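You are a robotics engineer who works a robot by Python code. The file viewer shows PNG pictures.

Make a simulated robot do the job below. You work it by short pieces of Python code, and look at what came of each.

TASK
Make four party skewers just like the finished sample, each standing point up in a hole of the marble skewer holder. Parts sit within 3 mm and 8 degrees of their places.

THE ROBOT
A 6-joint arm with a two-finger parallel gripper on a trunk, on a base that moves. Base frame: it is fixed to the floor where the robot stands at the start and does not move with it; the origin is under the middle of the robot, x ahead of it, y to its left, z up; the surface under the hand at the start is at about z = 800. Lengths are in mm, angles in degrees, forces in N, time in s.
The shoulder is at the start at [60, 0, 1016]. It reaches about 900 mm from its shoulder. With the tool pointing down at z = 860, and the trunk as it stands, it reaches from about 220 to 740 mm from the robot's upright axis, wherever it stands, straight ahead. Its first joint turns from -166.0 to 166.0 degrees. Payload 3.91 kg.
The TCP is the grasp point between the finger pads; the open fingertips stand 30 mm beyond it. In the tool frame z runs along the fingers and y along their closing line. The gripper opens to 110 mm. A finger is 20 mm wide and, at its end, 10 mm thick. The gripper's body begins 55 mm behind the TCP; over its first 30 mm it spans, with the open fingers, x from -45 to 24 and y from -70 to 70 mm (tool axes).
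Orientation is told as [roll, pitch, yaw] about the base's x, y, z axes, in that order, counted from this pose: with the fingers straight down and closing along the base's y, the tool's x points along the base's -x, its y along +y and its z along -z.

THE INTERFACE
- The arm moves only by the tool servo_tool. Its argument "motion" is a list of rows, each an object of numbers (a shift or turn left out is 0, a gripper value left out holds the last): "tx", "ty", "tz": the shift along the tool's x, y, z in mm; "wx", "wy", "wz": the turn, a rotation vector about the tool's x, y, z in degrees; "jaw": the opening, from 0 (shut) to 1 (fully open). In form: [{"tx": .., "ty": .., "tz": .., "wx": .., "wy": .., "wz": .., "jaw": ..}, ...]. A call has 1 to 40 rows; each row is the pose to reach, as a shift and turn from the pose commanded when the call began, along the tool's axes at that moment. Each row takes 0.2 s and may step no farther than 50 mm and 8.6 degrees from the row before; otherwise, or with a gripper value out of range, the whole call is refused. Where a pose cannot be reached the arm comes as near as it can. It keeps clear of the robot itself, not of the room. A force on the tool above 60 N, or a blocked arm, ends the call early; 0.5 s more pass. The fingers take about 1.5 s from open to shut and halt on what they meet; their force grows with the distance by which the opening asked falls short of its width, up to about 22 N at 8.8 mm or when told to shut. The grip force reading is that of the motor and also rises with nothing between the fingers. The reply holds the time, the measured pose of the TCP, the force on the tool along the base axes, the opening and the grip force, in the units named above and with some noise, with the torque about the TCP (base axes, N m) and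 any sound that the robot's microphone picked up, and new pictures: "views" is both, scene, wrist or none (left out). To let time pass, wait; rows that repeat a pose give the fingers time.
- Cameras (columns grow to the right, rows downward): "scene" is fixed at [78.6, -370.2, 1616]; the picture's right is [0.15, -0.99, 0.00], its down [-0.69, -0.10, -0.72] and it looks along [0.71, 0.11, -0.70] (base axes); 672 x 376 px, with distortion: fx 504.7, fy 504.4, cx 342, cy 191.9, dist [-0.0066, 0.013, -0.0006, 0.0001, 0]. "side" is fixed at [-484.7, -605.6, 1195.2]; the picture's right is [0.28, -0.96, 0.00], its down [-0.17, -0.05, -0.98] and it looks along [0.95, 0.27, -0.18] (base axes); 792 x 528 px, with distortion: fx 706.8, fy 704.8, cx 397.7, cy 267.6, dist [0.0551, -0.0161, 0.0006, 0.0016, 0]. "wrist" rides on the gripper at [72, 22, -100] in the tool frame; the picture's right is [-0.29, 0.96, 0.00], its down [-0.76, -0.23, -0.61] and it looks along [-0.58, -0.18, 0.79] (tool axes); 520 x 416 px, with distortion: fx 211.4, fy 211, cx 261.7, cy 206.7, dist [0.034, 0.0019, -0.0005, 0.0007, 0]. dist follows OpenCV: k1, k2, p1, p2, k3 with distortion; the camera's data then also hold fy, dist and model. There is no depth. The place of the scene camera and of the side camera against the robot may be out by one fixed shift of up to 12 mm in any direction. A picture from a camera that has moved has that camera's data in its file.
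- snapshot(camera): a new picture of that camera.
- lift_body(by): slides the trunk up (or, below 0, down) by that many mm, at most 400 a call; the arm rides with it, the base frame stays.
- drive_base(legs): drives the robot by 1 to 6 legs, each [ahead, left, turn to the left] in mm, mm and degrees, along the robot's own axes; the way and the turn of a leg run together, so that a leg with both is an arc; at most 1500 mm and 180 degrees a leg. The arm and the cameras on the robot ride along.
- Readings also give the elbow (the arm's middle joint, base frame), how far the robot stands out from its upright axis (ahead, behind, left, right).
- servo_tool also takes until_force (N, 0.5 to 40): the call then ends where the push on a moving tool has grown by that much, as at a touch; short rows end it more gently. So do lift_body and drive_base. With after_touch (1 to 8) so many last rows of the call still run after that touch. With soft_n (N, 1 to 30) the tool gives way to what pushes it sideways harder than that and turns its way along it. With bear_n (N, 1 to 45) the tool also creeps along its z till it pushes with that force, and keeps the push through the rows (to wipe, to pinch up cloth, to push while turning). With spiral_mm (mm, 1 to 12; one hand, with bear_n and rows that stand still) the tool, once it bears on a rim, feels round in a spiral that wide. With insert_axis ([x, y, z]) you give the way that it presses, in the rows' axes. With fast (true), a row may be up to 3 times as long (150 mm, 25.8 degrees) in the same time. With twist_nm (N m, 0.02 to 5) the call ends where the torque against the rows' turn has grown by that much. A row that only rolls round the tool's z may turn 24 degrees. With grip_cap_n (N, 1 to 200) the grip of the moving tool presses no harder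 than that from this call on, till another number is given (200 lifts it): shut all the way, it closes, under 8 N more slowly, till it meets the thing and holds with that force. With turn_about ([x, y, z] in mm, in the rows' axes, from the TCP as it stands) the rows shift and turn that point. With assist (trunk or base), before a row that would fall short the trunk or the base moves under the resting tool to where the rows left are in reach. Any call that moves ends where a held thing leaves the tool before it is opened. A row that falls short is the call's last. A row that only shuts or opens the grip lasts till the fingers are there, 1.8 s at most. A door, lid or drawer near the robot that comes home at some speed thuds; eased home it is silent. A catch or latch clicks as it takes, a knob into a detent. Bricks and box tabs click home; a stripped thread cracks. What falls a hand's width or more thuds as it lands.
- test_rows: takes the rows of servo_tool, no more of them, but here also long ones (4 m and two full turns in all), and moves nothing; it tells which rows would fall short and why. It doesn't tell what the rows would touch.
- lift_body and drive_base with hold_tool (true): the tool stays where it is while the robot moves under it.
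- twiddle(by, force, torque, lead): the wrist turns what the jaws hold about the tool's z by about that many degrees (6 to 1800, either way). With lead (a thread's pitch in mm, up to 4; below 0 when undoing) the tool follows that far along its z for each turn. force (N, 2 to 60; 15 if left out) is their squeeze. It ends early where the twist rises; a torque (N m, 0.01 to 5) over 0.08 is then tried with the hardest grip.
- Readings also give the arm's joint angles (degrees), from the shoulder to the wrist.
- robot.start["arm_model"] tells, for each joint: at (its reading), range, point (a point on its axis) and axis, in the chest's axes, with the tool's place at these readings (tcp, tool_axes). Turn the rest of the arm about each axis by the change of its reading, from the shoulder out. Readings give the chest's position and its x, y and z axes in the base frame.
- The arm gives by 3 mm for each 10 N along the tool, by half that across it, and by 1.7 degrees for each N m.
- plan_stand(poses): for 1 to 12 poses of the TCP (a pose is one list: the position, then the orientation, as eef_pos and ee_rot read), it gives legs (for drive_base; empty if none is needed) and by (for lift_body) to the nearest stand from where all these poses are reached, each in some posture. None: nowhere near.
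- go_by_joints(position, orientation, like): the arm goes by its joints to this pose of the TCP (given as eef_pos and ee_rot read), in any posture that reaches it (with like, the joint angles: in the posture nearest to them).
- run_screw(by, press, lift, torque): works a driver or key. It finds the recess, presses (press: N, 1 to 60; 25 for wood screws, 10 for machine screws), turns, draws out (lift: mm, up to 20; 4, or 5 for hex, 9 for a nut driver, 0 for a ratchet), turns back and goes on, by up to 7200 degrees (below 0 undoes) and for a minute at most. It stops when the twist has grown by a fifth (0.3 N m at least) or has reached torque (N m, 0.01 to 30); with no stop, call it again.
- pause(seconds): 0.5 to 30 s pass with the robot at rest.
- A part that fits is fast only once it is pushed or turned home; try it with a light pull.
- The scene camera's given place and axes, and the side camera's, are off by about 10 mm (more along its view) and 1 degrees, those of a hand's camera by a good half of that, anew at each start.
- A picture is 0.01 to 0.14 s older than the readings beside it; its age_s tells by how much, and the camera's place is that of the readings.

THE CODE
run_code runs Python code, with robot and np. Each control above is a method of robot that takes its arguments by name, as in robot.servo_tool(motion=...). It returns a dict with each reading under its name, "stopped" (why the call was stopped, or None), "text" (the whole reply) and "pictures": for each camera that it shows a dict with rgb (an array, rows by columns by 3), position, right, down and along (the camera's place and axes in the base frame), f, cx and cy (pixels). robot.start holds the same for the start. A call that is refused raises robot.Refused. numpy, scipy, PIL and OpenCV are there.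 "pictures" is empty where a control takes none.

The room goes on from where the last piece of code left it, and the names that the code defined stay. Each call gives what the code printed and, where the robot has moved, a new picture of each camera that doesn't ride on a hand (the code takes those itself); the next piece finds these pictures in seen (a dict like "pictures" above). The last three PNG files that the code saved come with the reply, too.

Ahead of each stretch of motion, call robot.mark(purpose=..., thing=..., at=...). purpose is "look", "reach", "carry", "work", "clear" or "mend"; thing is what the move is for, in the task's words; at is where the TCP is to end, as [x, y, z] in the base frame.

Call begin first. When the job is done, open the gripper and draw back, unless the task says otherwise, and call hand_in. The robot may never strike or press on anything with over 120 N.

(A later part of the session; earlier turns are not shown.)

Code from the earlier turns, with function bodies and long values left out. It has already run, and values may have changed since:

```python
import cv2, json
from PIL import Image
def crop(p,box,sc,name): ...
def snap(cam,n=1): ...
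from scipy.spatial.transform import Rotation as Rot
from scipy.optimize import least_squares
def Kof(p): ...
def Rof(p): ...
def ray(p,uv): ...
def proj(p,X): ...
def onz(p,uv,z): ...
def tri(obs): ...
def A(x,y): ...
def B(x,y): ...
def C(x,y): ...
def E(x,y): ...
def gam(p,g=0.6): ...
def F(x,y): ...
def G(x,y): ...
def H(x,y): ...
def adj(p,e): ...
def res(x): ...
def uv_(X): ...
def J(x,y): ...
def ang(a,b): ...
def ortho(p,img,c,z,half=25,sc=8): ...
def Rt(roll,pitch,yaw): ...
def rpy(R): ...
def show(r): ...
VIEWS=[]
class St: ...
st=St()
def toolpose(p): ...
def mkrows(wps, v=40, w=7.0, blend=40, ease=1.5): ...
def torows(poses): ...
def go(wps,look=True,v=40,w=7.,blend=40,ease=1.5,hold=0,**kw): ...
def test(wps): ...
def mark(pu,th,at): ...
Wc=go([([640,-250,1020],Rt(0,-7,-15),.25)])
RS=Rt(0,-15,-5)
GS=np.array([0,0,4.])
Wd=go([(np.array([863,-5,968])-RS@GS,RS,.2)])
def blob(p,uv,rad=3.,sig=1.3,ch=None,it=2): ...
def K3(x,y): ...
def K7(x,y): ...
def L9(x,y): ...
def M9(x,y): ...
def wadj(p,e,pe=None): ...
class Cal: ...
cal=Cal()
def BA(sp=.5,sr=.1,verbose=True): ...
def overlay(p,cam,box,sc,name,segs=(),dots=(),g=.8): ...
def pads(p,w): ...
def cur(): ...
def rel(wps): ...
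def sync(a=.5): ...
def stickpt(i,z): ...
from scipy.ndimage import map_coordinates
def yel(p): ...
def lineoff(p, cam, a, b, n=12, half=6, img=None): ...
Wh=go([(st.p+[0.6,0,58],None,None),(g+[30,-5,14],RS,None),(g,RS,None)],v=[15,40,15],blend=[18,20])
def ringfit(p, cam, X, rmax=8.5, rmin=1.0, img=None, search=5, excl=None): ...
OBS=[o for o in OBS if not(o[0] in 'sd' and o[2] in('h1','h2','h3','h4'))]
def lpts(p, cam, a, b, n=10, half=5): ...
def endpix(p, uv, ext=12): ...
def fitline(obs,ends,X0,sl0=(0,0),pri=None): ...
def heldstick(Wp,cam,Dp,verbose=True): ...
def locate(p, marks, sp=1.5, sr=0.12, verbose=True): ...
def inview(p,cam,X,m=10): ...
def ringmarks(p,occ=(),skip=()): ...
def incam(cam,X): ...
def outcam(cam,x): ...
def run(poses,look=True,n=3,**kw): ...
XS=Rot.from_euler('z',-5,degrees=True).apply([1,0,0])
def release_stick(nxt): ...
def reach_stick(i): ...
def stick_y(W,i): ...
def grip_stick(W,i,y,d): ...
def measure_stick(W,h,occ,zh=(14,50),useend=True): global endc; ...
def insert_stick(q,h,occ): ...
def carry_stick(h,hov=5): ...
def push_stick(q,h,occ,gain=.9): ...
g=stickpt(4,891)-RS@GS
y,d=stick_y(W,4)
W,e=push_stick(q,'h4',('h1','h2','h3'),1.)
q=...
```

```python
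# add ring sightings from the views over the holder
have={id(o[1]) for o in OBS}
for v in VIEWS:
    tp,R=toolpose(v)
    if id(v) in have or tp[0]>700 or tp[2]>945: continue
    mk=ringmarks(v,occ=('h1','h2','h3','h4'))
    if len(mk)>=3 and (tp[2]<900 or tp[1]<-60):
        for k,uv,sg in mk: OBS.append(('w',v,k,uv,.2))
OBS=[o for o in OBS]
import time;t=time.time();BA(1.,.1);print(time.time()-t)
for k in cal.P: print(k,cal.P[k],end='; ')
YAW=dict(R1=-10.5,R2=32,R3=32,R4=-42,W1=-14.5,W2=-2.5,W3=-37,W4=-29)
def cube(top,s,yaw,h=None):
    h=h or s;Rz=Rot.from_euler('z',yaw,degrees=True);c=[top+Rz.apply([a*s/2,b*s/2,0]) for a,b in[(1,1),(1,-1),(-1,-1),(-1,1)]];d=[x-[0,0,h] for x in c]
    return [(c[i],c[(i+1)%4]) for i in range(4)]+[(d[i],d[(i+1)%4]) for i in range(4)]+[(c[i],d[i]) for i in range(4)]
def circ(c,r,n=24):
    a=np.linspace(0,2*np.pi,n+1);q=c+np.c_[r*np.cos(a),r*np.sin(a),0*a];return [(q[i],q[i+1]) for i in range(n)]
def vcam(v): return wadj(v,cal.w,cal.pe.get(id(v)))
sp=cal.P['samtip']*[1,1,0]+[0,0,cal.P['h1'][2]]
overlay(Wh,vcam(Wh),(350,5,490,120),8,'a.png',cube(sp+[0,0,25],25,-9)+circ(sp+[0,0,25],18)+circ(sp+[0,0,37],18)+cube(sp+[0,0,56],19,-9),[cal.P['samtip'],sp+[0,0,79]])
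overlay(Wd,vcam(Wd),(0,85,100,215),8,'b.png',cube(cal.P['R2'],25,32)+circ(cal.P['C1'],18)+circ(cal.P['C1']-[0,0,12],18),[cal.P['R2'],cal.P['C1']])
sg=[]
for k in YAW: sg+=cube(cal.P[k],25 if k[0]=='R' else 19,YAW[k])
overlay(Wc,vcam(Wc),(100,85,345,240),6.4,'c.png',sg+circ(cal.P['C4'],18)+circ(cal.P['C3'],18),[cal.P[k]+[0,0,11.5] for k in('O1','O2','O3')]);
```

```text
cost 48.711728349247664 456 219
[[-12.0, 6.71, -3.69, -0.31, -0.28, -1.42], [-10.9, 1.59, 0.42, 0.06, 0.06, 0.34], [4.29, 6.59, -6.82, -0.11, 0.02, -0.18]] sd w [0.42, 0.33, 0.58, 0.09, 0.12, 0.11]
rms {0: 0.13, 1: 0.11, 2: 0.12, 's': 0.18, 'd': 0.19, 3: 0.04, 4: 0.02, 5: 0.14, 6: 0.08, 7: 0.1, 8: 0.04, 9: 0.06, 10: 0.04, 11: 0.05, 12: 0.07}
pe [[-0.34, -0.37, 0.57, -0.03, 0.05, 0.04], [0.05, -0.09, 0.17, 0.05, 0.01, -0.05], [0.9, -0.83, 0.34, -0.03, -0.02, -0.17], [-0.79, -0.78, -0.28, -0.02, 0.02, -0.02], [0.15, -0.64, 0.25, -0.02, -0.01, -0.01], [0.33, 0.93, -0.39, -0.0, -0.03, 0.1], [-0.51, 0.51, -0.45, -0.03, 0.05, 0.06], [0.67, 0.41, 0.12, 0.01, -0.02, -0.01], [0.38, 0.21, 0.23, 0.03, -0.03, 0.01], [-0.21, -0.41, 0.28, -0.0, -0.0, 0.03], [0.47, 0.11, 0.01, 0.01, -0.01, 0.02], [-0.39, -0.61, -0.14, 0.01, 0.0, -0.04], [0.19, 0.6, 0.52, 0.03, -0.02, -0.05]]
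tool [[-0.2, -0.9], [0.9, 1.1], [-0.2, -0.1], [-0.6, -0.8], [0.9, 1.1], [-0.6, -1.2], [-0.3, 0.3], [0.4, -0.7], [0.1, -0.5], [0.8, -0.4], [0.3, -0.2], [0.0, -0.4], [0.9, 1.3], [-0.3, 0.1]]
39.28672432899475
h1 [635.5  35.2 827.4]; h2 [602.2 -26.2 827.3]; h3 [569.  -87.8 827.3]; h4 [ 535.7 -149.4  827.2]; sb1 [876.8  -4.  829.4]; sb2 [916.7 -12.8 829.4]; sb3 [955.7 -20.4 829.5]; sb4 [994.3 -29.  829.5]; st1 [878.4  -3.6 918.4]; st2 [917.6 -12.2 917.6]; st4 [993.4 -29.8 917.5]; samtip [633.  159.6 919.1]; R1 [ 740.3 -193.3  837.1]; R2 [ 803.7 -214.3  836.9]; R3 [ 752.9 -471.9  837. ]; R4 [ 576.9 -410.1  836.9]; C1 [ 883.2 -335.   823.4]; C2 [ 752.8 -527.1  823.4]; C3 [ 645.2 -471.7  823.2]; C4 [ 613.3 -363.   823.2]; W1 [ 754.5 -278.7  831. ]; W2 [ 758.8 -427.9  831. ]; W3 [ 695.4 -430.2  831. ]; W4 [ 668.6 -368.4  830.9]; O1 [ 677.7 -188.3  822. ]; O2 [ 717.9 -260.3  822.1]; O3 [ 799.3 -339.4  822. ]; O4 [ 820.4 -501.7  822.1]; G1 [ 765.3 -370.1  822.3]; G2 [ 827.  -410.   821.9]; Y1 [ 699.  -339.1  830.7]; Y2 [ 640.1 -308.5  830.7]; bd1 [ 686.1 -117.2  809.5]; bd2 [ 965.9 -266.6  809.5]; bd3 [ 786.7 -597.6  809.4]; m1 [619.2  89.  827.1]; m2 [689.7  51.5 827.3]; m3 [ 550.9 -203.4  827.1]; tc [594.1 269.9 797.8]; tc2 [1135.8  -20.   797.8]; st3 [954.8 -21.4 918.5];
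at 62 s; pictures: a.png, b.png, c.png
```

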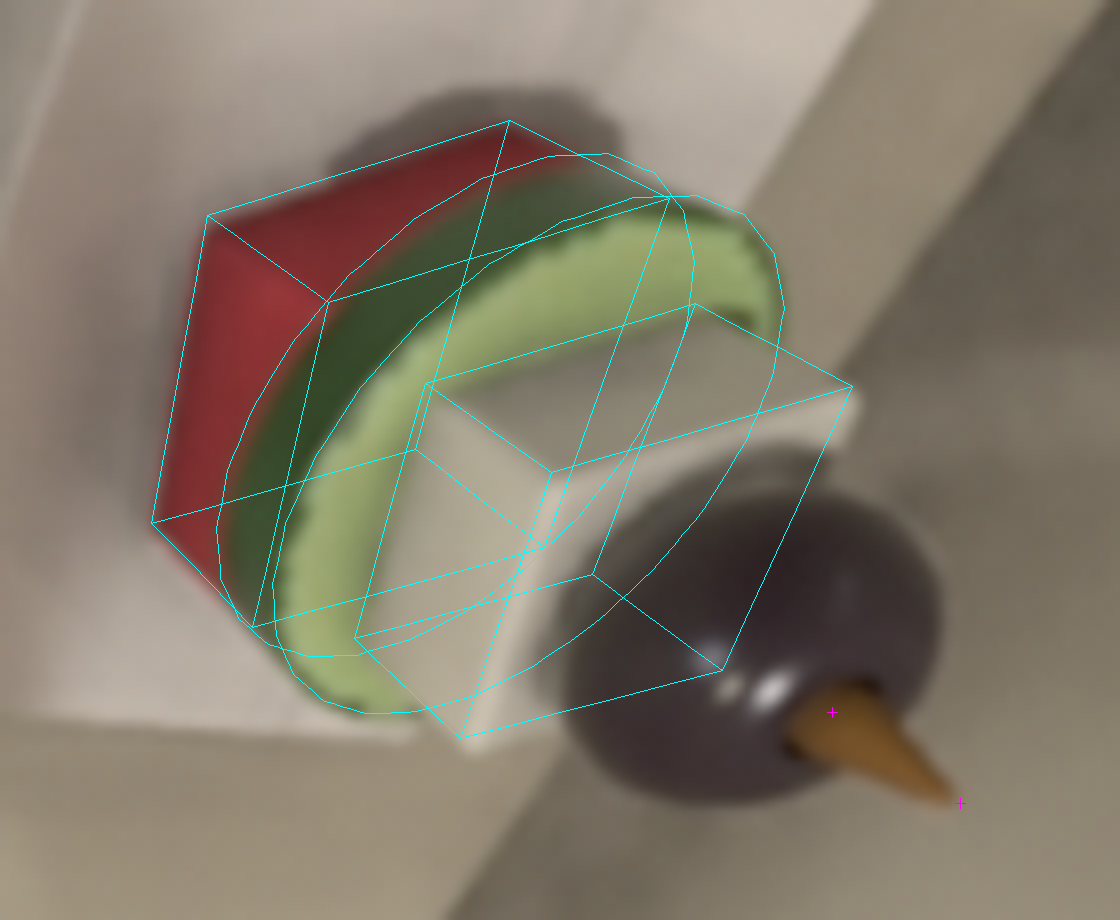

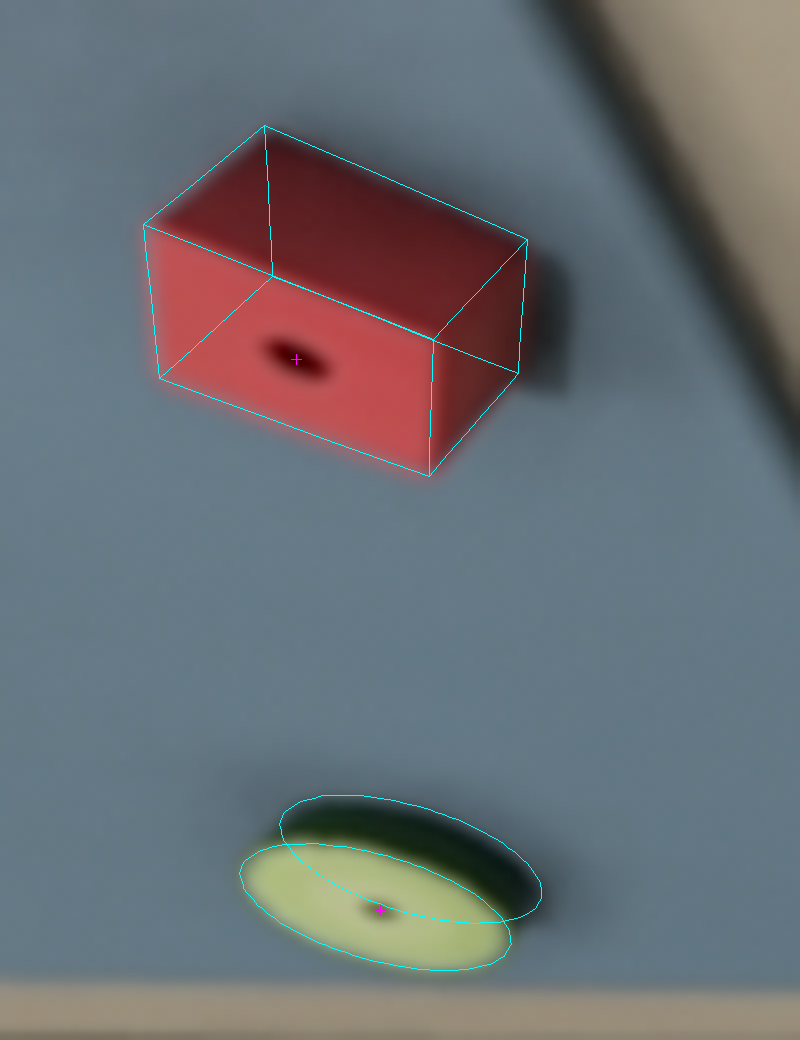

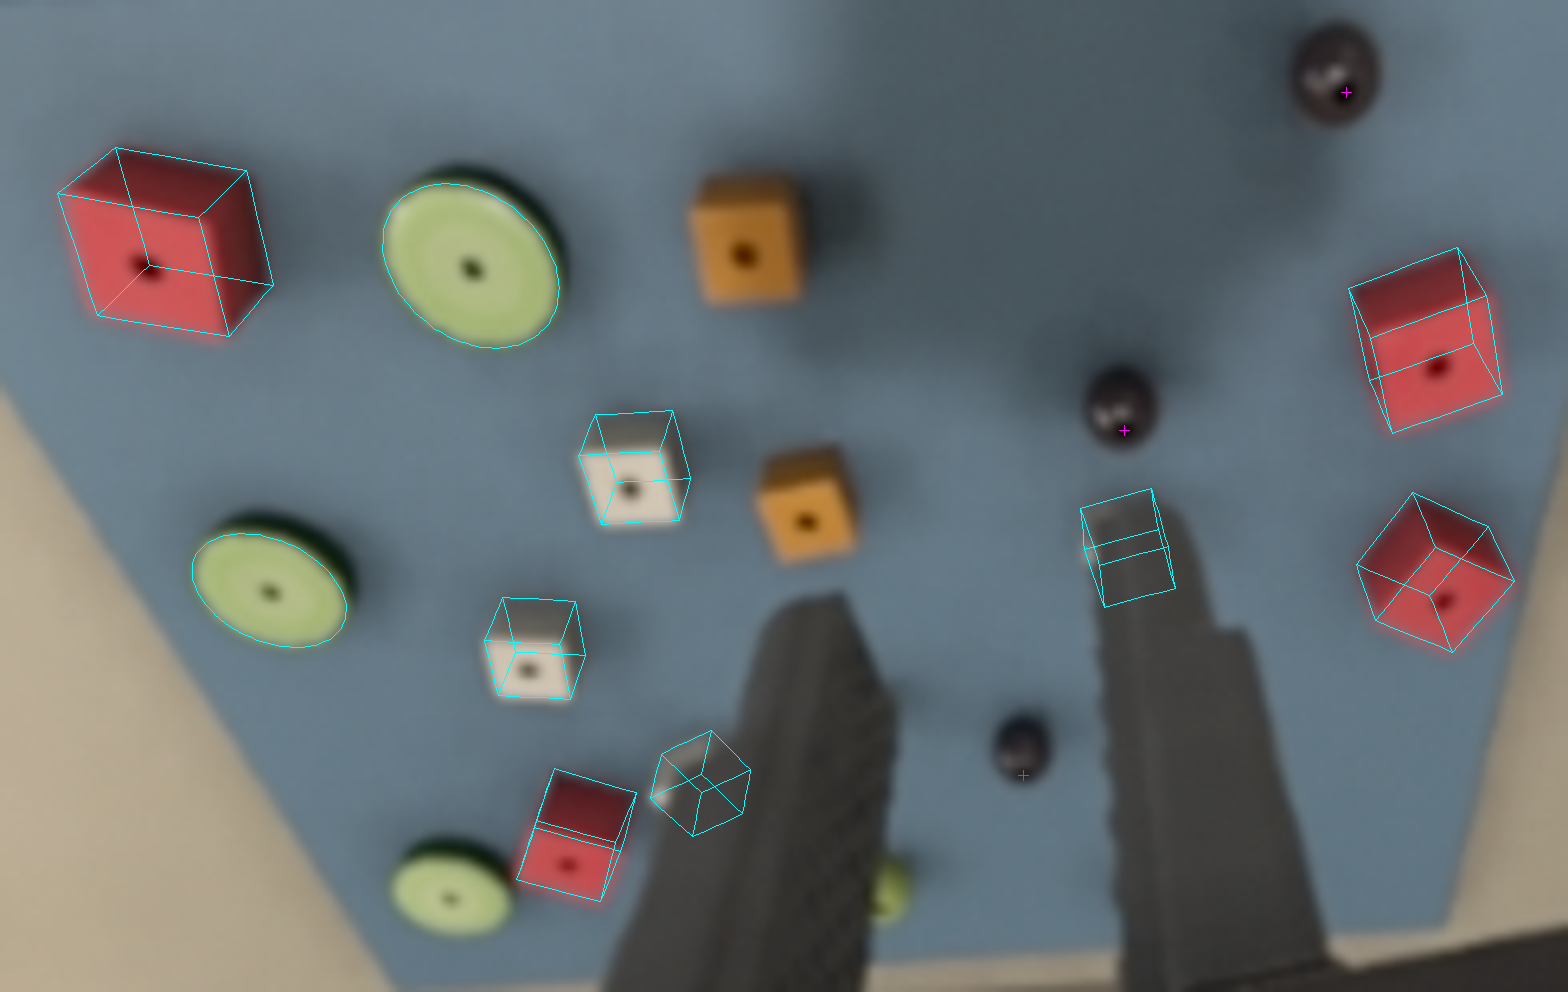

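```python
HC=np.mean([cal.P[k] for k in('h1','h2','h3','h4')],0);HV=cal.P['h1']-cal.P['h4'];HV[2]=0;HV/=np.linalg.norm(HV);HU=np.array([HV[1],-HV[0],0]);ZM=HC[2]
EO=dict(f=-40.,b=40.,l=145.,r=-145.)
def edgepts():
    o=[]
    for t in np.arange(-138,139,6.): o+=[('f',HC+HU*EO['f']+HV*t,HV,-HU),('b',HC+HU*EO['b']+HV*t,HV,HU)]
    for t in np.arange(-34,35,3.): o+=[('l',HC+HV*EO['l']+HU*t,HU,HV),('r',HC+HV*EO['r']+HU*t,HU,-HV)]
    return o
def handmask(p,cam,extra=()):
    m=np.zeros((416,520),np.uint8);cv2.fillPoly(m,[np.array([[60,330],[98,276],[396,215],[440,270],[520,380],[520,416],[0,416],[0,400]])],1)
    tp,R=toolpose(p);c0=wadj(p,cal.w);w=p['width']/2
    for s in(-1,1):
        q=np.array([tp+R@np.array([x,s*y,z]) for x in(-11,11) for y,z in((w,31),(w+11,31),(w,-50),(w+17,-50),(w+16,10))]);cv2.fillConvexPoly(m,cv2.convexHull(proj(c0,q).round().astype(np.int32)),1)
    for q in extra:
        q=np.array(q);q=q[(q-cam['position'])@cam['along']>15]
        if len(q)>2: cv2.fillConvexPoly(m,cv2.convexHull(np.clip(proj(cam,q),-3000,3000).round().astype(np.int32)),1)
    return cv2.dilate(m,np.ones((9,9),np.uint8))
def cyl(c,r,h):
    a=np.linspace(0,2*np.pi,12,endpoint=False);q=c+np.c_[r*np.cos(a),r*np.sin(a),0*a];return np.r_[q,q+[0,0,h]]
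STACK={h:0 for h in('h1','h2','h3','h4')}
def occl():
    o=[cyl(cal.P['samtip']*[1,1,0]+[0,0,ZM],19,80)]
    for h,z in STACK.items():
        o.append(cyl(cal.P[h],3,92))
        if z: o.append(cyl(cal.P[h],19,z))
    return o
def edges(p,cam,extra=(),half=5):
    g=np.log(p['f32'][...,2]+8);m=handmask(p,cam,list(extra)+occl());s=np.arange(-half,half+.01,.25);out=[]
    for k,X,t,n in edgepts():
        if (X-cam['position'])@cam['along']<30: continue
        u=proj(cam,X)
        if not(8<u[0]<511 and 8<u[1]<400) or m[int(u[1]),int(u[0])]: continue
        d=proj(cam,X+t)-u;d/=np.linalg.norm(d);nr=np.array([-d[1],d[0]]);nr*=np.sign(nr@(proj(cam,X+n)-u))
        pr=np.mean([map_coordinates(g,(u[1]+j*d[1]+s*nr[1],u[0]+j*d[0]+s*nr[0]),order=1) for j in(-1.5,0,1.5)],0)
        gr=-(pr[6:]-pr[:-6]);i=np.argmax(gr)
        if gr[i]<.06 or i<2 or i>len(gr)-3: continue
        w=np.clip(gr-.6*gr[i],0,None)*(np.abs(np.arange(len(gr))-i)<8);out.append((k,X,u+nr*(w*s[3:-3]).sum()/w.sum(),nr))
    return out
def locate2(p,marks=(),extra=(),sp=1.3,sr=.1,verbose=True):
    e=np.zeros(6)
    for half in(5,3):
        E_=edges(p,wadj(p,cal.w,e),extra,half);X=np.array([a[1] for a in E_]);uv=np.array([a[2] for a in E_]);nr=np.array([a[3] for a in E_])
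        def res(e):
            c=wadj(p,cal.w,e);return np.concatenate([e[:3]/sp,e[3:]/sr,((proj(c,X)-uv)*nr).sum(1)/.5]+[(proj(c,cal.P[k])-u)/sg for k,u,sg in marks])
        o=least_squares(res,e,loss='soft_l1');e=o.x
    if verbose: print('locate',e.round(2).tolist(),'n',{k:sum(a[0]==k for a in E_) for k in EO},'mad px',round(float(np.median(np.abs(o.fun[6:6+len(E_)]))*.5),2))
    return wadj(p,cal.w,e)
tv=[v for v in VIEWS if id(v) in cal.pe and toolpose(v)[0][0]<700 and toolpose(v)[0][2]<945]
acc={k:[] for k in EO}
for v in tv:
    c=vcam(v);row={k:[] for k in EO}
    for k,X,u,nr in edges(v,c): row[k].append((onz(c,u,ZM)-HC)@(HU if k in'fb' else HV))
    print({k:(len(a),round(float(np.median(a)),2),round(float(np.std(a)),2)) for k,a in row.items() if a})
    for k in EO:
        if len(row[k])>4: acc[k].append(np.median(row[k]))
EO={k:float(np.median(a)) for k,a in acc.items()};print(EO)
for v in tv:
    c=locate2(v);c0=vcam(v);X=toolpose(v)[0]+[0,0,-40];print('   diff at work point',(outcam(c,incam(c0,X))-X).round(2).tolist())
```

```text
{'f': (32, -40.08, 0.06), 'b': (31, 40.06, 0.1), 'l': (20, 145.09, 0.17)}
{'f': (28, -40.1, 0.03), 'b': (24, 39.67, 0.1), 'l': (16, 144.81, 0.17)}
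{'f': (40, -40.18, 0.05), 'b': (32, 39.77, 0.16), 'l': (23, 144.82, 0.08)}
{'f': (47, -40.16, 0.07), 'b': (36, 39.92, 0.14), 'l': (17, 144.87, 0.08), 'r': (23, -144.97, 0.06)}
{'f': (47, -40.16, 0.07), 'b': (32, 39.82, 0.16), 'l': (17, 144.78, 0.12), 'r': (23, -144.84, 0.06)}
{'f': (47, -40.19, 0.07), 'b': (30, 39.9, 0.11), 'l': (18, 144.88, 0.1), 'r': (23, -144.86, 0.07)}
{'f': (44, -40.22, 0.06), 'b': (31, 39.95, 0.12), 'l': (12, 144.79, 0.09), 'r': (18, -145.26, 0.05)}
{'f': (40, -40.15, 0.06), 'b': (28, 39.91, 0.13), 'l': (5, 144.92, 0.08), 'r': (18, -145.19, 0.11)}
{'f': -40.16383045942468, 'b': 39.907900215295804, 'l': 144.84245872433965, 'r': -144.96900785422335}
locate [0.32, 0.83, -0.31, -0.0, 0.0, 0.06] n {'f': 32, 'b': 31, 'l': 20, 'r': 0} mad px 0.07
   diff at work point [-0.12, -0.17, 0.01]
locate [-0.86, 0.53, 0.04, -0.03, 0.02, 0.06] n {'f': 28, 'b': 24, 'l': 16, 'r': 0} mad px 0.05
   diff at work point [-0.3, 0.02, 0.54]
locate [0.62, 0.43, 0.29, -0.02, -0.01, -0.01] n {'f': 40, 'b': 32, 'l': 23, 'r': 0} mad px 0.05
   diff at work point [-0.07, -0.03, 0.16]
locate [0.46, 0.28, 0.31, 0.01, -0.0, 0.03] n {'f': 47, 'b': 36, 'l': 17, 'r': 23} mad px 0.05
   diff at work point [0.03, 0.06, 0.04]
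locate [-0.21, -0.29, 0.47, -0.04, 0.02, 0.04] n {'f': 47, 'b': 32, 'l': 17, 'r': 23} mad px 0.06
   diff at work point [-0.04, 0.07, 0.18]
locate [0.52, 0.04, 0.11, 0.01, 0.02, 0.03] n {'f': 47, 'b': 30, 'l': 18, 'r': 23} mad px 0.06
   diff at work point [-0.02, -0.05, 0.04]
locate [-0.13, -0.46, -0.29, 0.01, 0.0, -0.03] n {'f': 44, 'b': 31, 'l': 12, 'r': 18} mad px 0.06
   diff at work point [0.26, 0.19, -0.15]
locate [0.3, 0.81, 0.45, 0.01, -0.03, -0.05] n {'f': 40, 'b': 27, 'l': 5, 'r': 18} mad px 0.07
   diff at work point [0.13, 0.17, -0.05]
at 62 s; pictures: none, as the robot has not moved
```

```python
SPEC=dict(R=dict(H=25,w=25,hf=13,base=0,name='red cube'),C=dict(H=12,w=36,hf=3.5,base=25,name='cucumber slice'),W=dict(H=19,w=19,hf=6,base=37,name='white cube'),O=dict(H=21.5,w=18,hf=5,base=56,name='black olive'))
def top(k): return cal.P[k]+([0,0,10.5] if k[0]=='O' else 0)
class Job: pass
job=Job()
def graspose(k,yaw,tilt):
    s=SPEC[k[0]];R=Rt(0,-tilt,yaw);hf=s['hf']+(8*np.sin(np.radians(tilt)) if k[0]=='C' else 0)
    return top(k)+[0,0,hf-s['H']]-R@np.array([2. if tilt else 0.,0,30]),R
def clearance(k,yaw,op):
    Rz=Rot.from_euler('z',yaw,degrees=True);o=[]
    for n in LEFT:
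        if n==k: continue
        d=np.abs(Rz.inv().apply(cal.P[n]-cal.P[k]))[:2];r=dict(R=17.7,C=18,W=13.5,Y=13.5,O=9,G=9)[n[0]]
        o.append((round(float(np.hypot(max(d[0]-10,0),max(d[1]-op/2-14,0))-r),1),n))
    return sorted(o)[:2]
LEFT=[k for k in cal.P if len(k)==2 and k[0] in'RCWOYG']
def fwd(R): f=-R[:,0].copy();f[2]=0;return f/np.linalg.norm(f)
def reach_piece(k,yaw,tilt=0,out=(55,28)):
    s=SPEC[k[0]];g,R=graspose(k,yaw,tilt);op=s['w']+15;p0=st.p.copy();sync(.25)
    job.k,job.yaw,job.tilt,job.op=k,yaw,tilt,op;print('clearance',clearance(k,yaw,op))
    mark('reach',s['name'],g)
    hi=g+[0,0,868-(g+R@[0,0,30])[2]]
    W=go([(p0+fwd(st.R)*out[0]+[0,0,out[1]],None,None),(hi,R,op/110),(g+[0,0,8],R,None),(g,R,None)],v=[22,42,16,6],blend=[18,22,0])
    return W
def hole(W,Xt):
    # top hole of a piece, expected at Xt (tool frame) -> pixel
    tp,R=toolpose(W);cam=wadj(W,cal.w);X=tp+R@Xt
    Y,uv,s_=ringfit(W,cam,X,rmax=5.5,rmin=.5,search=5);return Y,uv,s_
def model(k,T,yaw):
    s=SPEC[k[0]]
    if k[0] in'RW': return cube(T,s['w'],yaw)
    if k[0]=='C': return circ(T,18)+circ(T-[0,0,12],18)
    return circ(T-[0,0,10.5],9)
def see_piece(W,name='a.png'):
    k=job.k;tp,R=toolpose(W);cam=wadj(W,cal.w);Y,uv,s_=hole(W,R.T@(top(k)-tp))
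    g,_=graspose(k,job.yaw,job.tilt);want=Rt(0,-job.tilt,job.yaw).T@(top(k)-g);job.top=R.T@(Y-tp);job.off=job.top-want;job.up=R.T@[0,0,1.]
    print('hole score',round(s_,2),'map diff',Y-top(k),'off tool',job.off)
    overlay(W,cam,(195,115,315,225),6,name,model(k,Y,YAW.get(k,0))+pads(W,W['width']+1.6),[Y])
release_stick(0)
W=reach_piece('R1',-10.5,out=(50,15));see_piece(W)
```

```text
t 62.9 cmd [ 533.9 -150.2  894.3] [ -0. -15.  -5.] cam-> [ 534.3 -150.2  893.4] [ -0.1 -14.9  -4.9] eef [534.4, -149.2, 894.1] F [0.2, -0.8, 0.5] w 20.3 0.0 ['mean force: [-0.25, -0.08, 0.16]', "joints allow a turn about the tool's z of: [210.0, -130.0]"]
clearance [(27.0, 'O2'), (37.8, 'W1')]
t 66.1 cmd [ 740.3 -193.3  855.1] [  0.    0.  -10.5] cam-> [ 740.6 -191.3  857.6] [  0.2  -0.3 -10.8] eef [739.6, -191.8, 857.9] F [-0.4, -0.5, 0.0] w 40.3 0.1 ["joints allow a turn about the tool's z of: [180.0, -160.0]"]
hole score 0.06 map diff [0.3 1.5 0. ] off tool [-0.1 -0.6  2.5]
at 66 s; pictures: scene, side, a.png
```

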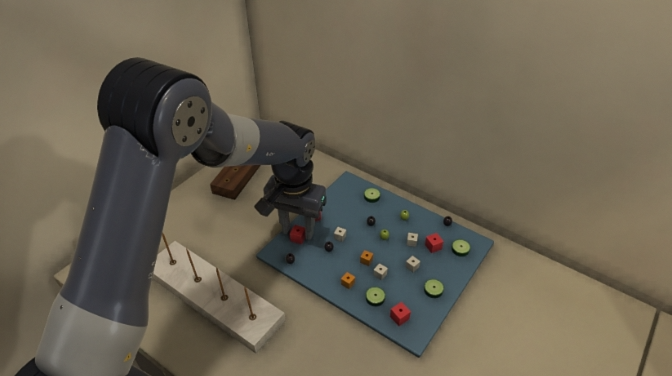

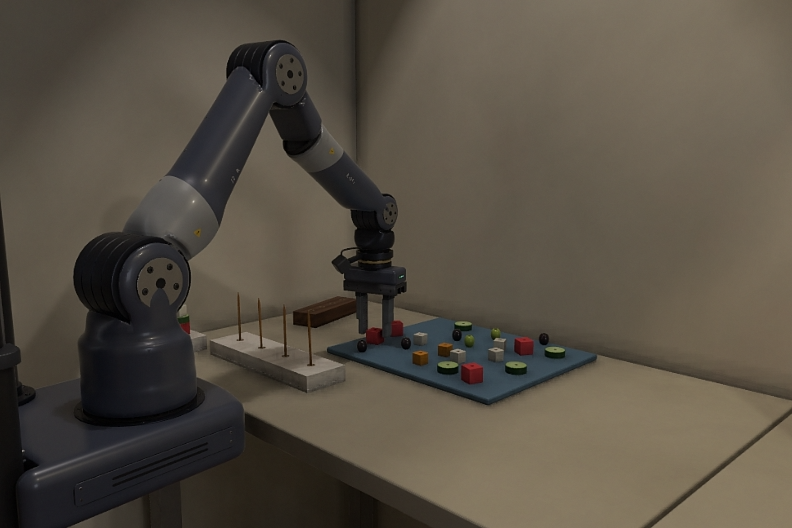

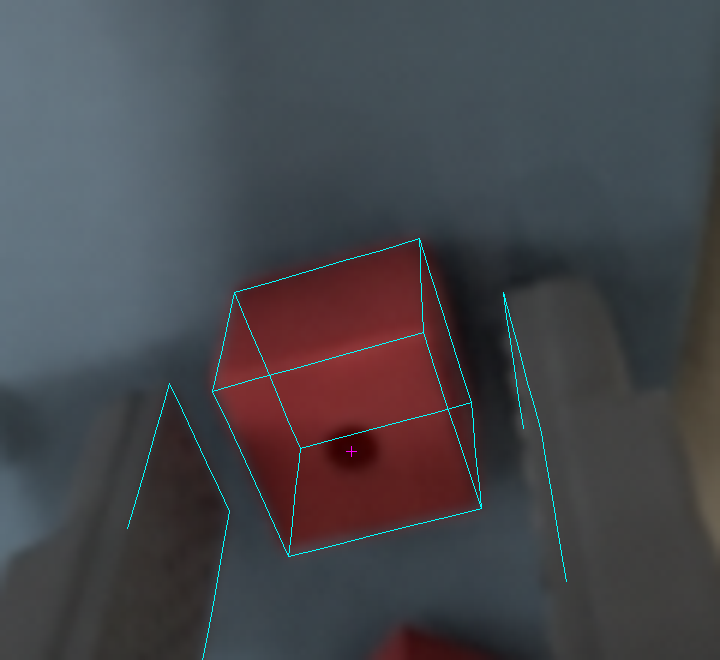

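```python
def hole(W,Xt,search=5,ch=(.5,.4,.1)):
    tp,R=toolpose(W);cam=wadj(W,cal.w);X=tp+R@Xt;g=np.log(W['f32']@np.array(ch)+6)
    a=np.arange(-search-6,search+6.01,.25);xx,yy=np.meshgrid(a,a);uv=proj(cam,np.c_[X[0]+xx.ravel(),X[1]+yy.ravel(),np.full(xx.size,X[2])])
    im=map_coordinates(g,(uv[:,1],uv[:,0]),order=1).reshape(xx.shape)
    from scipy.ndimage import gaussian_filter as gf
    dog=gf(im,11)-gf(im,5);dog[np.hypot(xx,yy)>search]=-9;i=np.unravel_index(np.argmax(dog),dog.shape);c=np.array([xx[i],yy[i]])
    for it in range(3):
        r=np.hypot(xx-c[0],yy-c[1]);an=(r>3.9)&(r<5.2);A_=np.c_[np.ones(an.sum()),xx[an],yy[an]];co=np.linalg.lstsq(A_,im[an],rcond=None)[0]
        d=co[0]+co[1]*xx+co[2]*yy-im;dm=np.percentile(d[r<1.5],50);w=np.clip((d/dm-.3)/.3,0,1)*(r<4.2);c=np.array([(w*xx).sum(),(w*yy).sum()])/w.sum()
    Y=X+np.r_[c,0];return Y,proj(cam,Y),float(2*np.sqrt(w.sum()/16/np.pi))
def grip_piece(name='a.png'):
    s=SPEC[job.k[0]];o=job.off.copy();o[0]=o[0] if abs(o[0])>1.5 else 0;o[1]*=.8
    p1=st.p+st.R@o
    W=run([(p1,st.R,(s['w']+9)/110),(p1,st.R,0.)],grip_cap_n=10)
    tp,R=toolpose(W);cam=wadj(W,cal.w)
    Xt=job.top-o;Xt[1]=0;X=tp+R@Xt;X[2]=top(job.k)[2]
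    Y,uv,s_=hole(W,R.T@(X-tp),3);job.top=R.T@(Y-tp);job.up=R.T@[0,0,1.];print('held top (tool)',job.top.round(2).tolist(),'hole dia',round(s_,1))
    overlay(W,cam,(195,115,315,225),6,name,model(job.k,Y,job.yaw)+pads(W,W['width']+1.6),[Y]);LEFT.remove(job.k);return W
see_piece(W);W=grip_piece()
```

```text
hole score 5.84 map diff [-0.1  1.7  0. ] off tool [ 0.3 -0.4  2.5]
t 67.4 cmd [ 740.3 -193.6  852.6] [  0.    0.  -10.5] cam-> [ 740.7 -194.1  854.3] [  0.1  -0.1 -10.4] eef [739.8, -192.9, 853.7] F [-1.1, -0.4, 1.8] w 25.6 8.9 ["joints allow a turn about the tool's z of: [180.0, -160.0]"]
held top (tool) [-0.05, 0.18, 17.25] hole dia 5.9
at 67 s; pictures: scene, side, a.png
```

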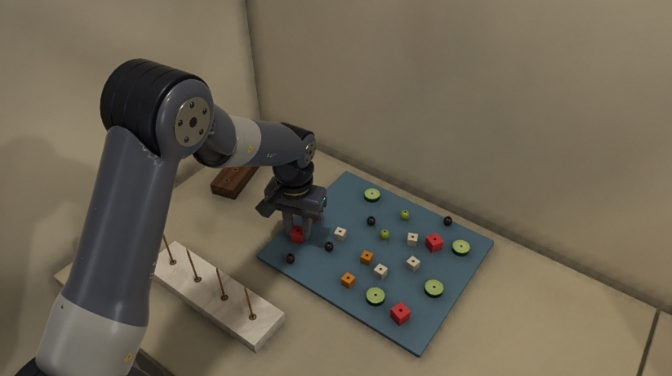

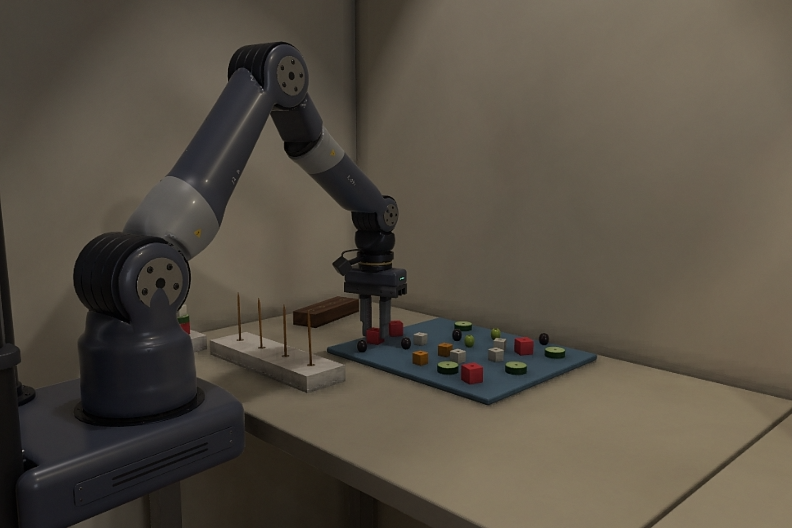

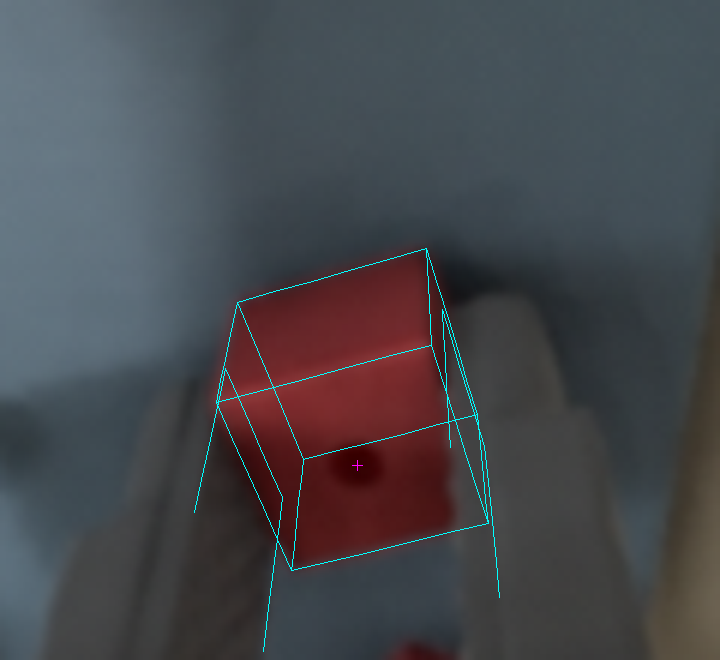

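```python
SPEC['R'].update(H=26,w=26,hf=13.5);SPEC['C']['base']=26;SPEC['W']['base']=38;SPEC['O']['base']=57
TIP={h:cal.P[h]+[0,0,91.5] for h in STACK};SY=-9.
def carry_piece(h,yaw=SY,hov=5):
    s=SPEC[job.k[0]];job.h=h;job.pyaw=yaw;sync(.3);R=Rt(0,-job.tilt,yaw);p0=st.p.copy()
    g=TIP[h]+[0,0,hov+s['H']]-R@job.top;mark('carry',s['name'],g-[0,0,hov+91.5-s['base']])
    b=p0-g;b[2]=0;b/=np.linalg.norm(b)
    return go([(p0+[0,0,45],None,None),(g+b*50+[0,0,20],R,None),(g+[0,0,16],R,None),(g+[0,0,6],R,None),(g,R,None)],v=[20,42,25,8,4],blend=[25,20,9,0])
def measure_thread(W,name='a.png'):
    k,h=job.k,job.h;s=SPEC[k[0]];tp,R=toolpose(W);c0=wadj(W,cal.w)
    if k[0]!='O':
        Y,uv,dia=hole(W,job.top,2.5);t2=R.T@(Y-tp);print('hole moved',(t2-job.top).round(2).tolist(),'dia',round(dia,1))
    else: Y=olive_top(W,job.top)
    body=cyl(Y-[0,0,s['H']],s['w']*(.72 if k[0] in'RW' else .52),s['H'])
    cam=locate2(W,extra=[body]);T=outcam(cam,incam(c0,Y));up=Rof(cam).T@Rof(c0)@R@job.up;Bm=T-up*s['H']
    Dp=snap('side',8);Sp=snap('scene',8);b=cal.P[h];z0=s['base'];obs=[];sl=(TIP[h]-b)/91.5
    d=Bm-cam['position'];rr=s['w']*(.56 if k[0] in'RW' else .5 if k[0]=='C' else .4);zv=Bm[2]-ZM-(rr+3)*abs(d[2])/(np.hypot(d[0],d[1])-rr)
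    segs=[(W,cam,z0+(14 if z0==0 else 7),min(zv,80),.25),(Dp,cal.D,z0+8,82,.2),(Sp,cal.S,z0+18,78,.5)]
    for p,cm,za,zb,sg in segs:
        if zb-za<6: continue
        uv,off=lineoff(p,cm,b+sl*za,b+sl*zb,10,7 if p is W else 4,img=yel(p) if p is W else -p['f32'][...,2]);print(int(za),int(zb),off.round(1).tolist())
        if off.std()<.6: obs.append((cm,uv,sg))
    q,f=fitline(obs,[],b,pri=lambda q:np.r_[(q[:2]-b[:2])/.12,(q[2]-b[2])*10,q[3:]/.03]);TIP[h]=q[:3]+91.5*np.r_[q[3:],1]
    job.B=Bm;job.camB=incam(cam,Bm);job.err=Bm-TIP[h]
    print('tip-hole',(TIP[h]-b).round(2).tolist(),'piece bottom-tip',job.err.round(2).tolist(),'lean',np.degrees(up[:2]).round(2).tolist())
    mod=model(k,T,job.pyaw)
    ims=[overlay(W,cam,(205,90,305,220),6,None,mod+[(q[:3],TIP[h])],[T,b])]
    for p,cm in((Dp,cal.D),(Sp,cal.S)):
        u=proj(cm,b+[0,0,65]).round().astype(int);ims.append(overlay(p,cm,(u[0]-20,u[1]-39,u[0]+20,u[1]+39),10,None,mod+[(q[:3],TIP[h])],[],g=.7))
    Image.fromarray(np.hstack([np.array(i) for i in ims])).save(name)
W=carry_piece('h1');measure_thread(W)
```

```text
t 70.6 cmd [635.5  35.  967.1] [ 0.  0. -9.] cam-> [635.6  37.4 966.8] [ 0.2 -0.1 -9.4] eef [635.3, 39.3, 966.8] F [-0.2, -0.2, 0.7] w 25.6 8.2 ["joints allow a turn about the tool's z of: [150.0, -190.0]"]
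hole moved [-0.0, 0.06, 0.0] dia 5.5
locate [0.03, -0.86, 0.37, -0.04, -0.0, -0.01] n {'f': 45, 'b': 24, 'l': 20, 'r': 12} mad px 0.04
14 57 [0.2, 0.2, 0.2, 0.2, 0.1, 0.1, 0.1, 0.2, 0.2, 0.2]
8 82 [0.0, 0.1, 0.1, -0.0, -0.1, -0.0, 0.1, 0.0, 0.0, 0.1]
18 78 [-0.1, -0.0, -0.0, -0.1, -0.0, -0.1, -0.1, -0.1, -0.0, -0.1]
tip-hole [-0.32, -0.2, 91.5] piece bottom-tip [0.57, 1.74, 5.1] lean [-0.04, -0.07]
at 71 s; pictures: scene, side, a.png
```

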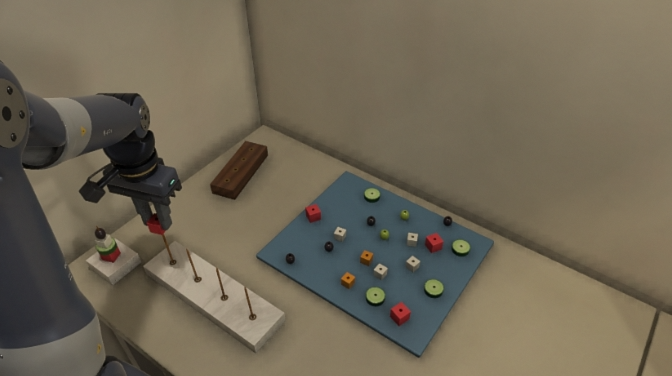

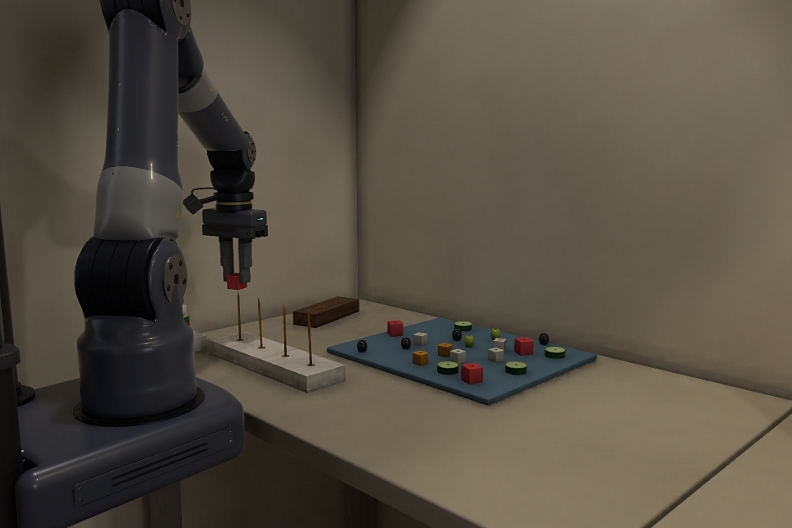

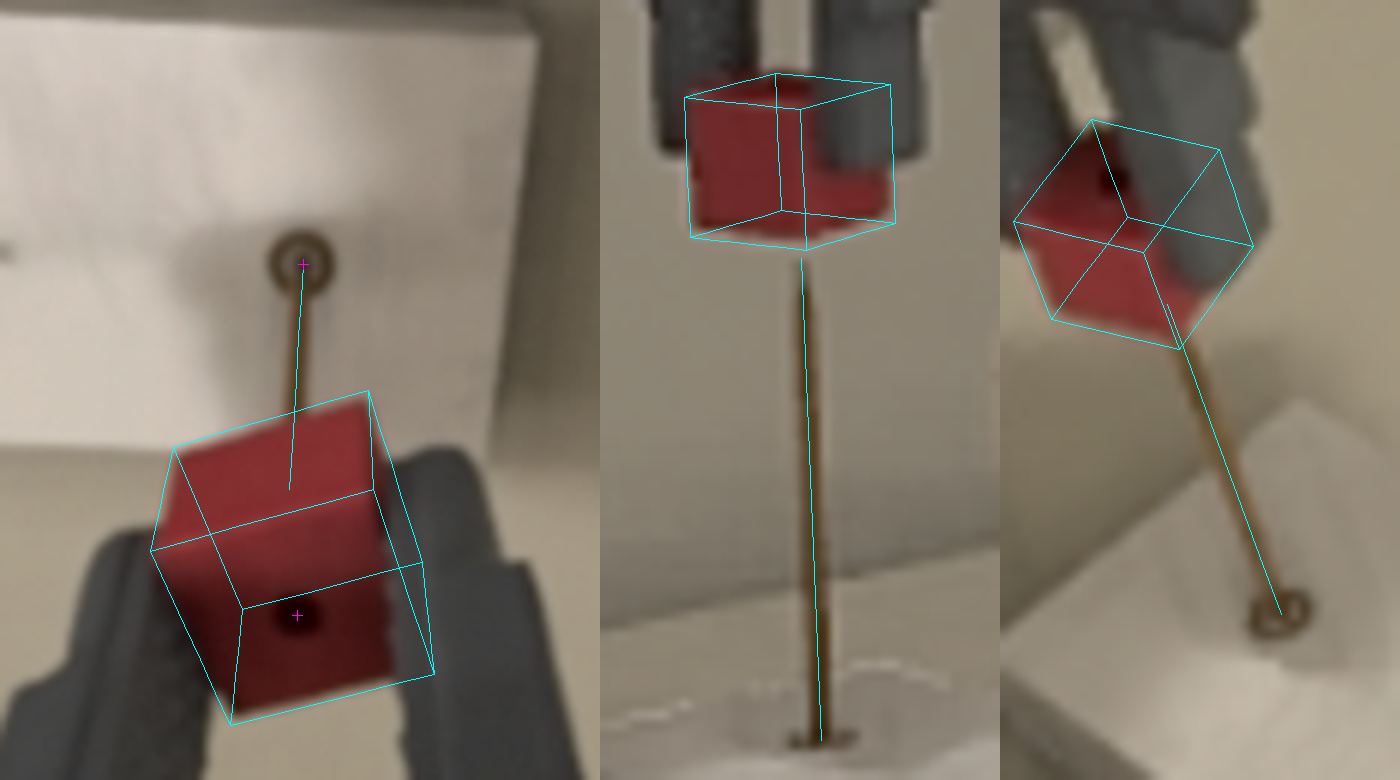

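```python
def thread(gain=.85,fmax=4.,extra=2.5,dx=None):
    s=SPEC[job.k[0]];h=job.h;p0=st.p.copy();e=job.err;c=-e[:2]*gain if dx is None else np.array(dx)
    gap=e[2];run_=91.5-s['base'];lean=(cal.P[h]-TIP[h])[:2]*run_/91.5
    zs=[gap*.3,gap*.7,gap+2]+list(np.linspace(gap+6,gap+run_-4,max(2,int(run_/9))))+[gap+run_-1,gap+run_+extra*.4,gap+run_+extra]
    ps=[(p0+np.r_[c*(.75 if i==0 else 1)+lean*np.clip((z-gap)/run_,0,1),-z],st.R,0.) for i,z in enumerate(zs)]
    W=run(ps,until_force=fmax,grip_cap_n=10);return seat(W)
def seat(W,name='a.png'):
    k,h=job.k,job.h;s=SPEC[k[0]];tp,R=toolpose(W);c0=wadj(W,cal.w);Bm=outcam(c0,job.camB)
    cam=locate2(W,extra=[cyl(Bm,s['w']*.72,s['H'])]);Bm=outcam(cam,job.camB);job.gap=Bm-cal.P[h]-[0,0,s['base']];print('piece bottom - seat',job.gap.round(2).tolist())
    mod=model(k,Bm+[0,0,s['H']],job.pyaw);Dp=snap('side',4);u=proj(cal.D,cal.P[h]+[0,0,55]).round().astype(int)
    Image.fromarray(np.hstack([np.array(overlay(W,cam,(205,110,305,240),6,None,mod)),np.array(overlay(Dp,cal.D,(u[0]-25,u[1]-39,u[0]+25,u[1]+39),10,None,[],[cal.P[h]+[0,0,s['base']+s['H']]],g=.7))])).save(name);return W
W=thread(dx=(-.2,-1.6))
```

```text
t 75.7 cmd [635.6  33.6 868. ] [ 0.  0. -9.] cam-> [635.5  34.2 870.4] [ 0.2 -0.1 -9.4] eef [634.9, 36.2, 871.1] F [0.1, 0.1, 1.3] w 25.6 8.5 ["joints allow a turn about the tool's z of: [150.0, -190.0]"]
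locate [0.33, 0.02, -0.35, 0.01, -0.0, -0.02] n {'f': 32, 'b': 18, 'l': 16, 'r': 0} mad px 0.06
piece bottom - seat [0.43, -0.65, -0.52]
at 76 s; pictures: scene, side, a.png
```

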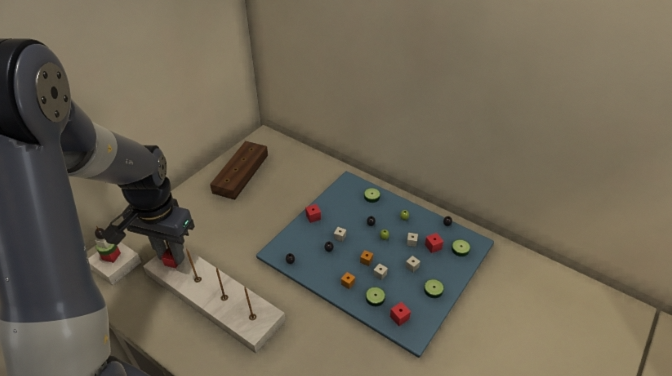

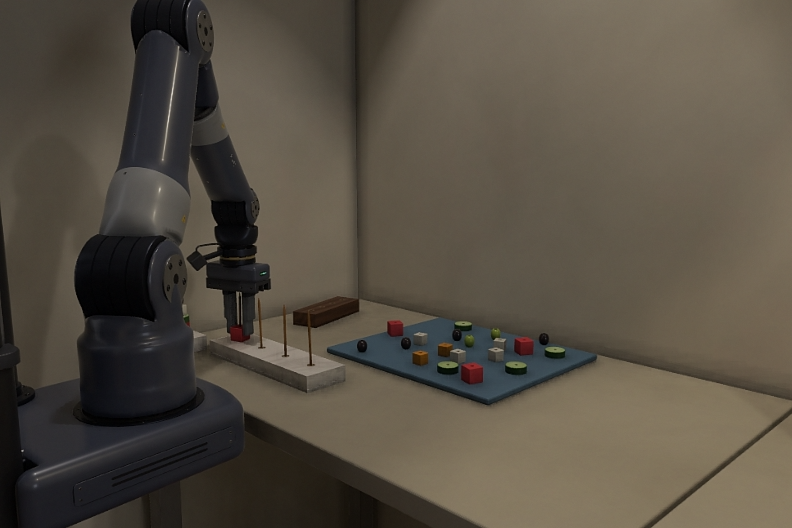

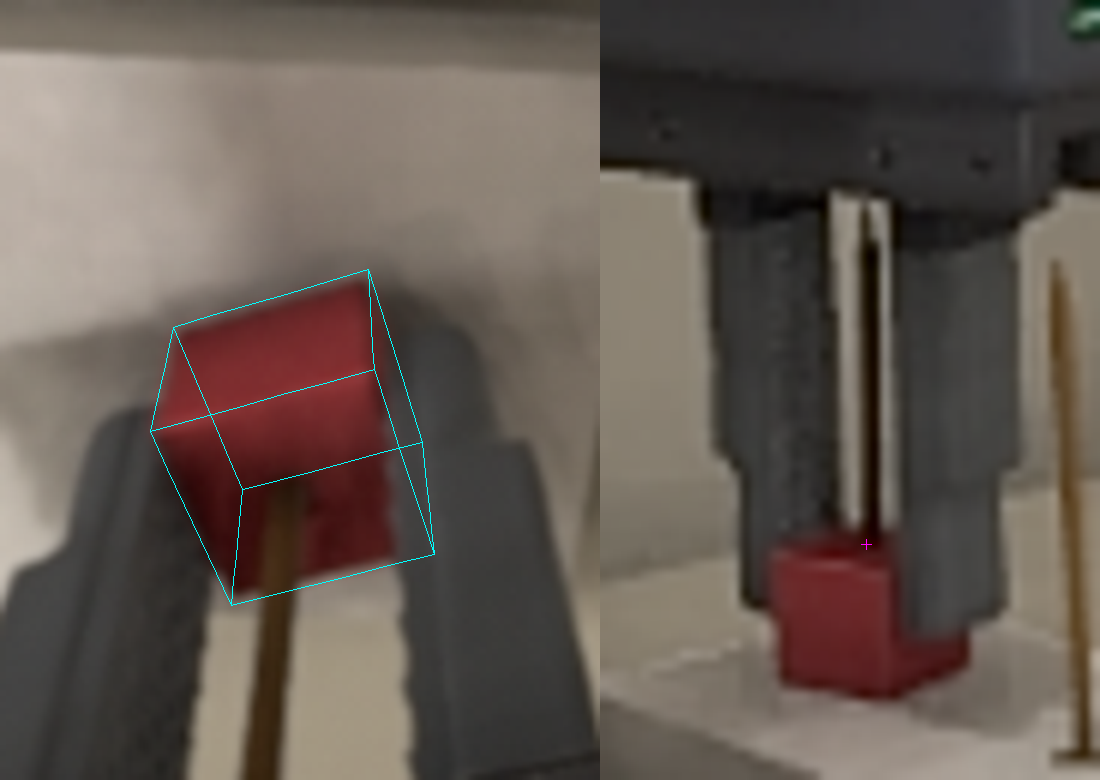

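```python
SPEC['R'].update(H=25.5,w=25.5,hf=13.5);SPEC['C']['base']=25.5;SPEC['W']['base']=37.5;SPEC['O']['base']=56.5
def release():
    s=SPEC[job.k[0]];p0=st.p.copy();mark('clear',s['name'],p0+fwd(st.R)*55+[0,0,28])
    STACK[job.h]=s['base']+s['H'];run([(p0,st.R,(s['w']+15)/110)],look=False)
def check_stack(name='c.png'):
    Dp=snap('side',4);crop(gam(Dp,.7),(160,275,350,395),7,name)
release();W=reach_piece('R2',32);see_piece(W);check_stack()
```

```text
t 76.2 cmd [635.6  33.6 868. ] [ 0.  0. -9.] cam-> [636.5  34.5 869. ] [ 0.2 -0.  -8.9] eef [635.1, 35.3, 868.8] F [0.1, -0.1, -0.1] w 40.8 0.0 ['mean force: [-0.09, 0.26, 0.65]', "joints allow a turn about the tool's z of: [150.0, -190.0]"]
clearance [(52.3, 'W1'), (78.1, 'O2')]
t 79.5 cmd [ 803.7 -214.3  854.9] [ 0.  0. 32.] cam-> [ 802.2 -215.3  855.1] [ 0.2  0.  31.8] eef [803.7, -215.6, 856.4] F [-0.4, 0.4, -0.2] w 40.8 0.1 ["joints allow a turn about the tool's z of: [220.0, -120.0]"]
hole score 5.33 map diff [-1.5  0.5  0. ] off tool [-0.7  1.2  0.2]
at 80 s; pictures: scene, side, a.png, c.png
```

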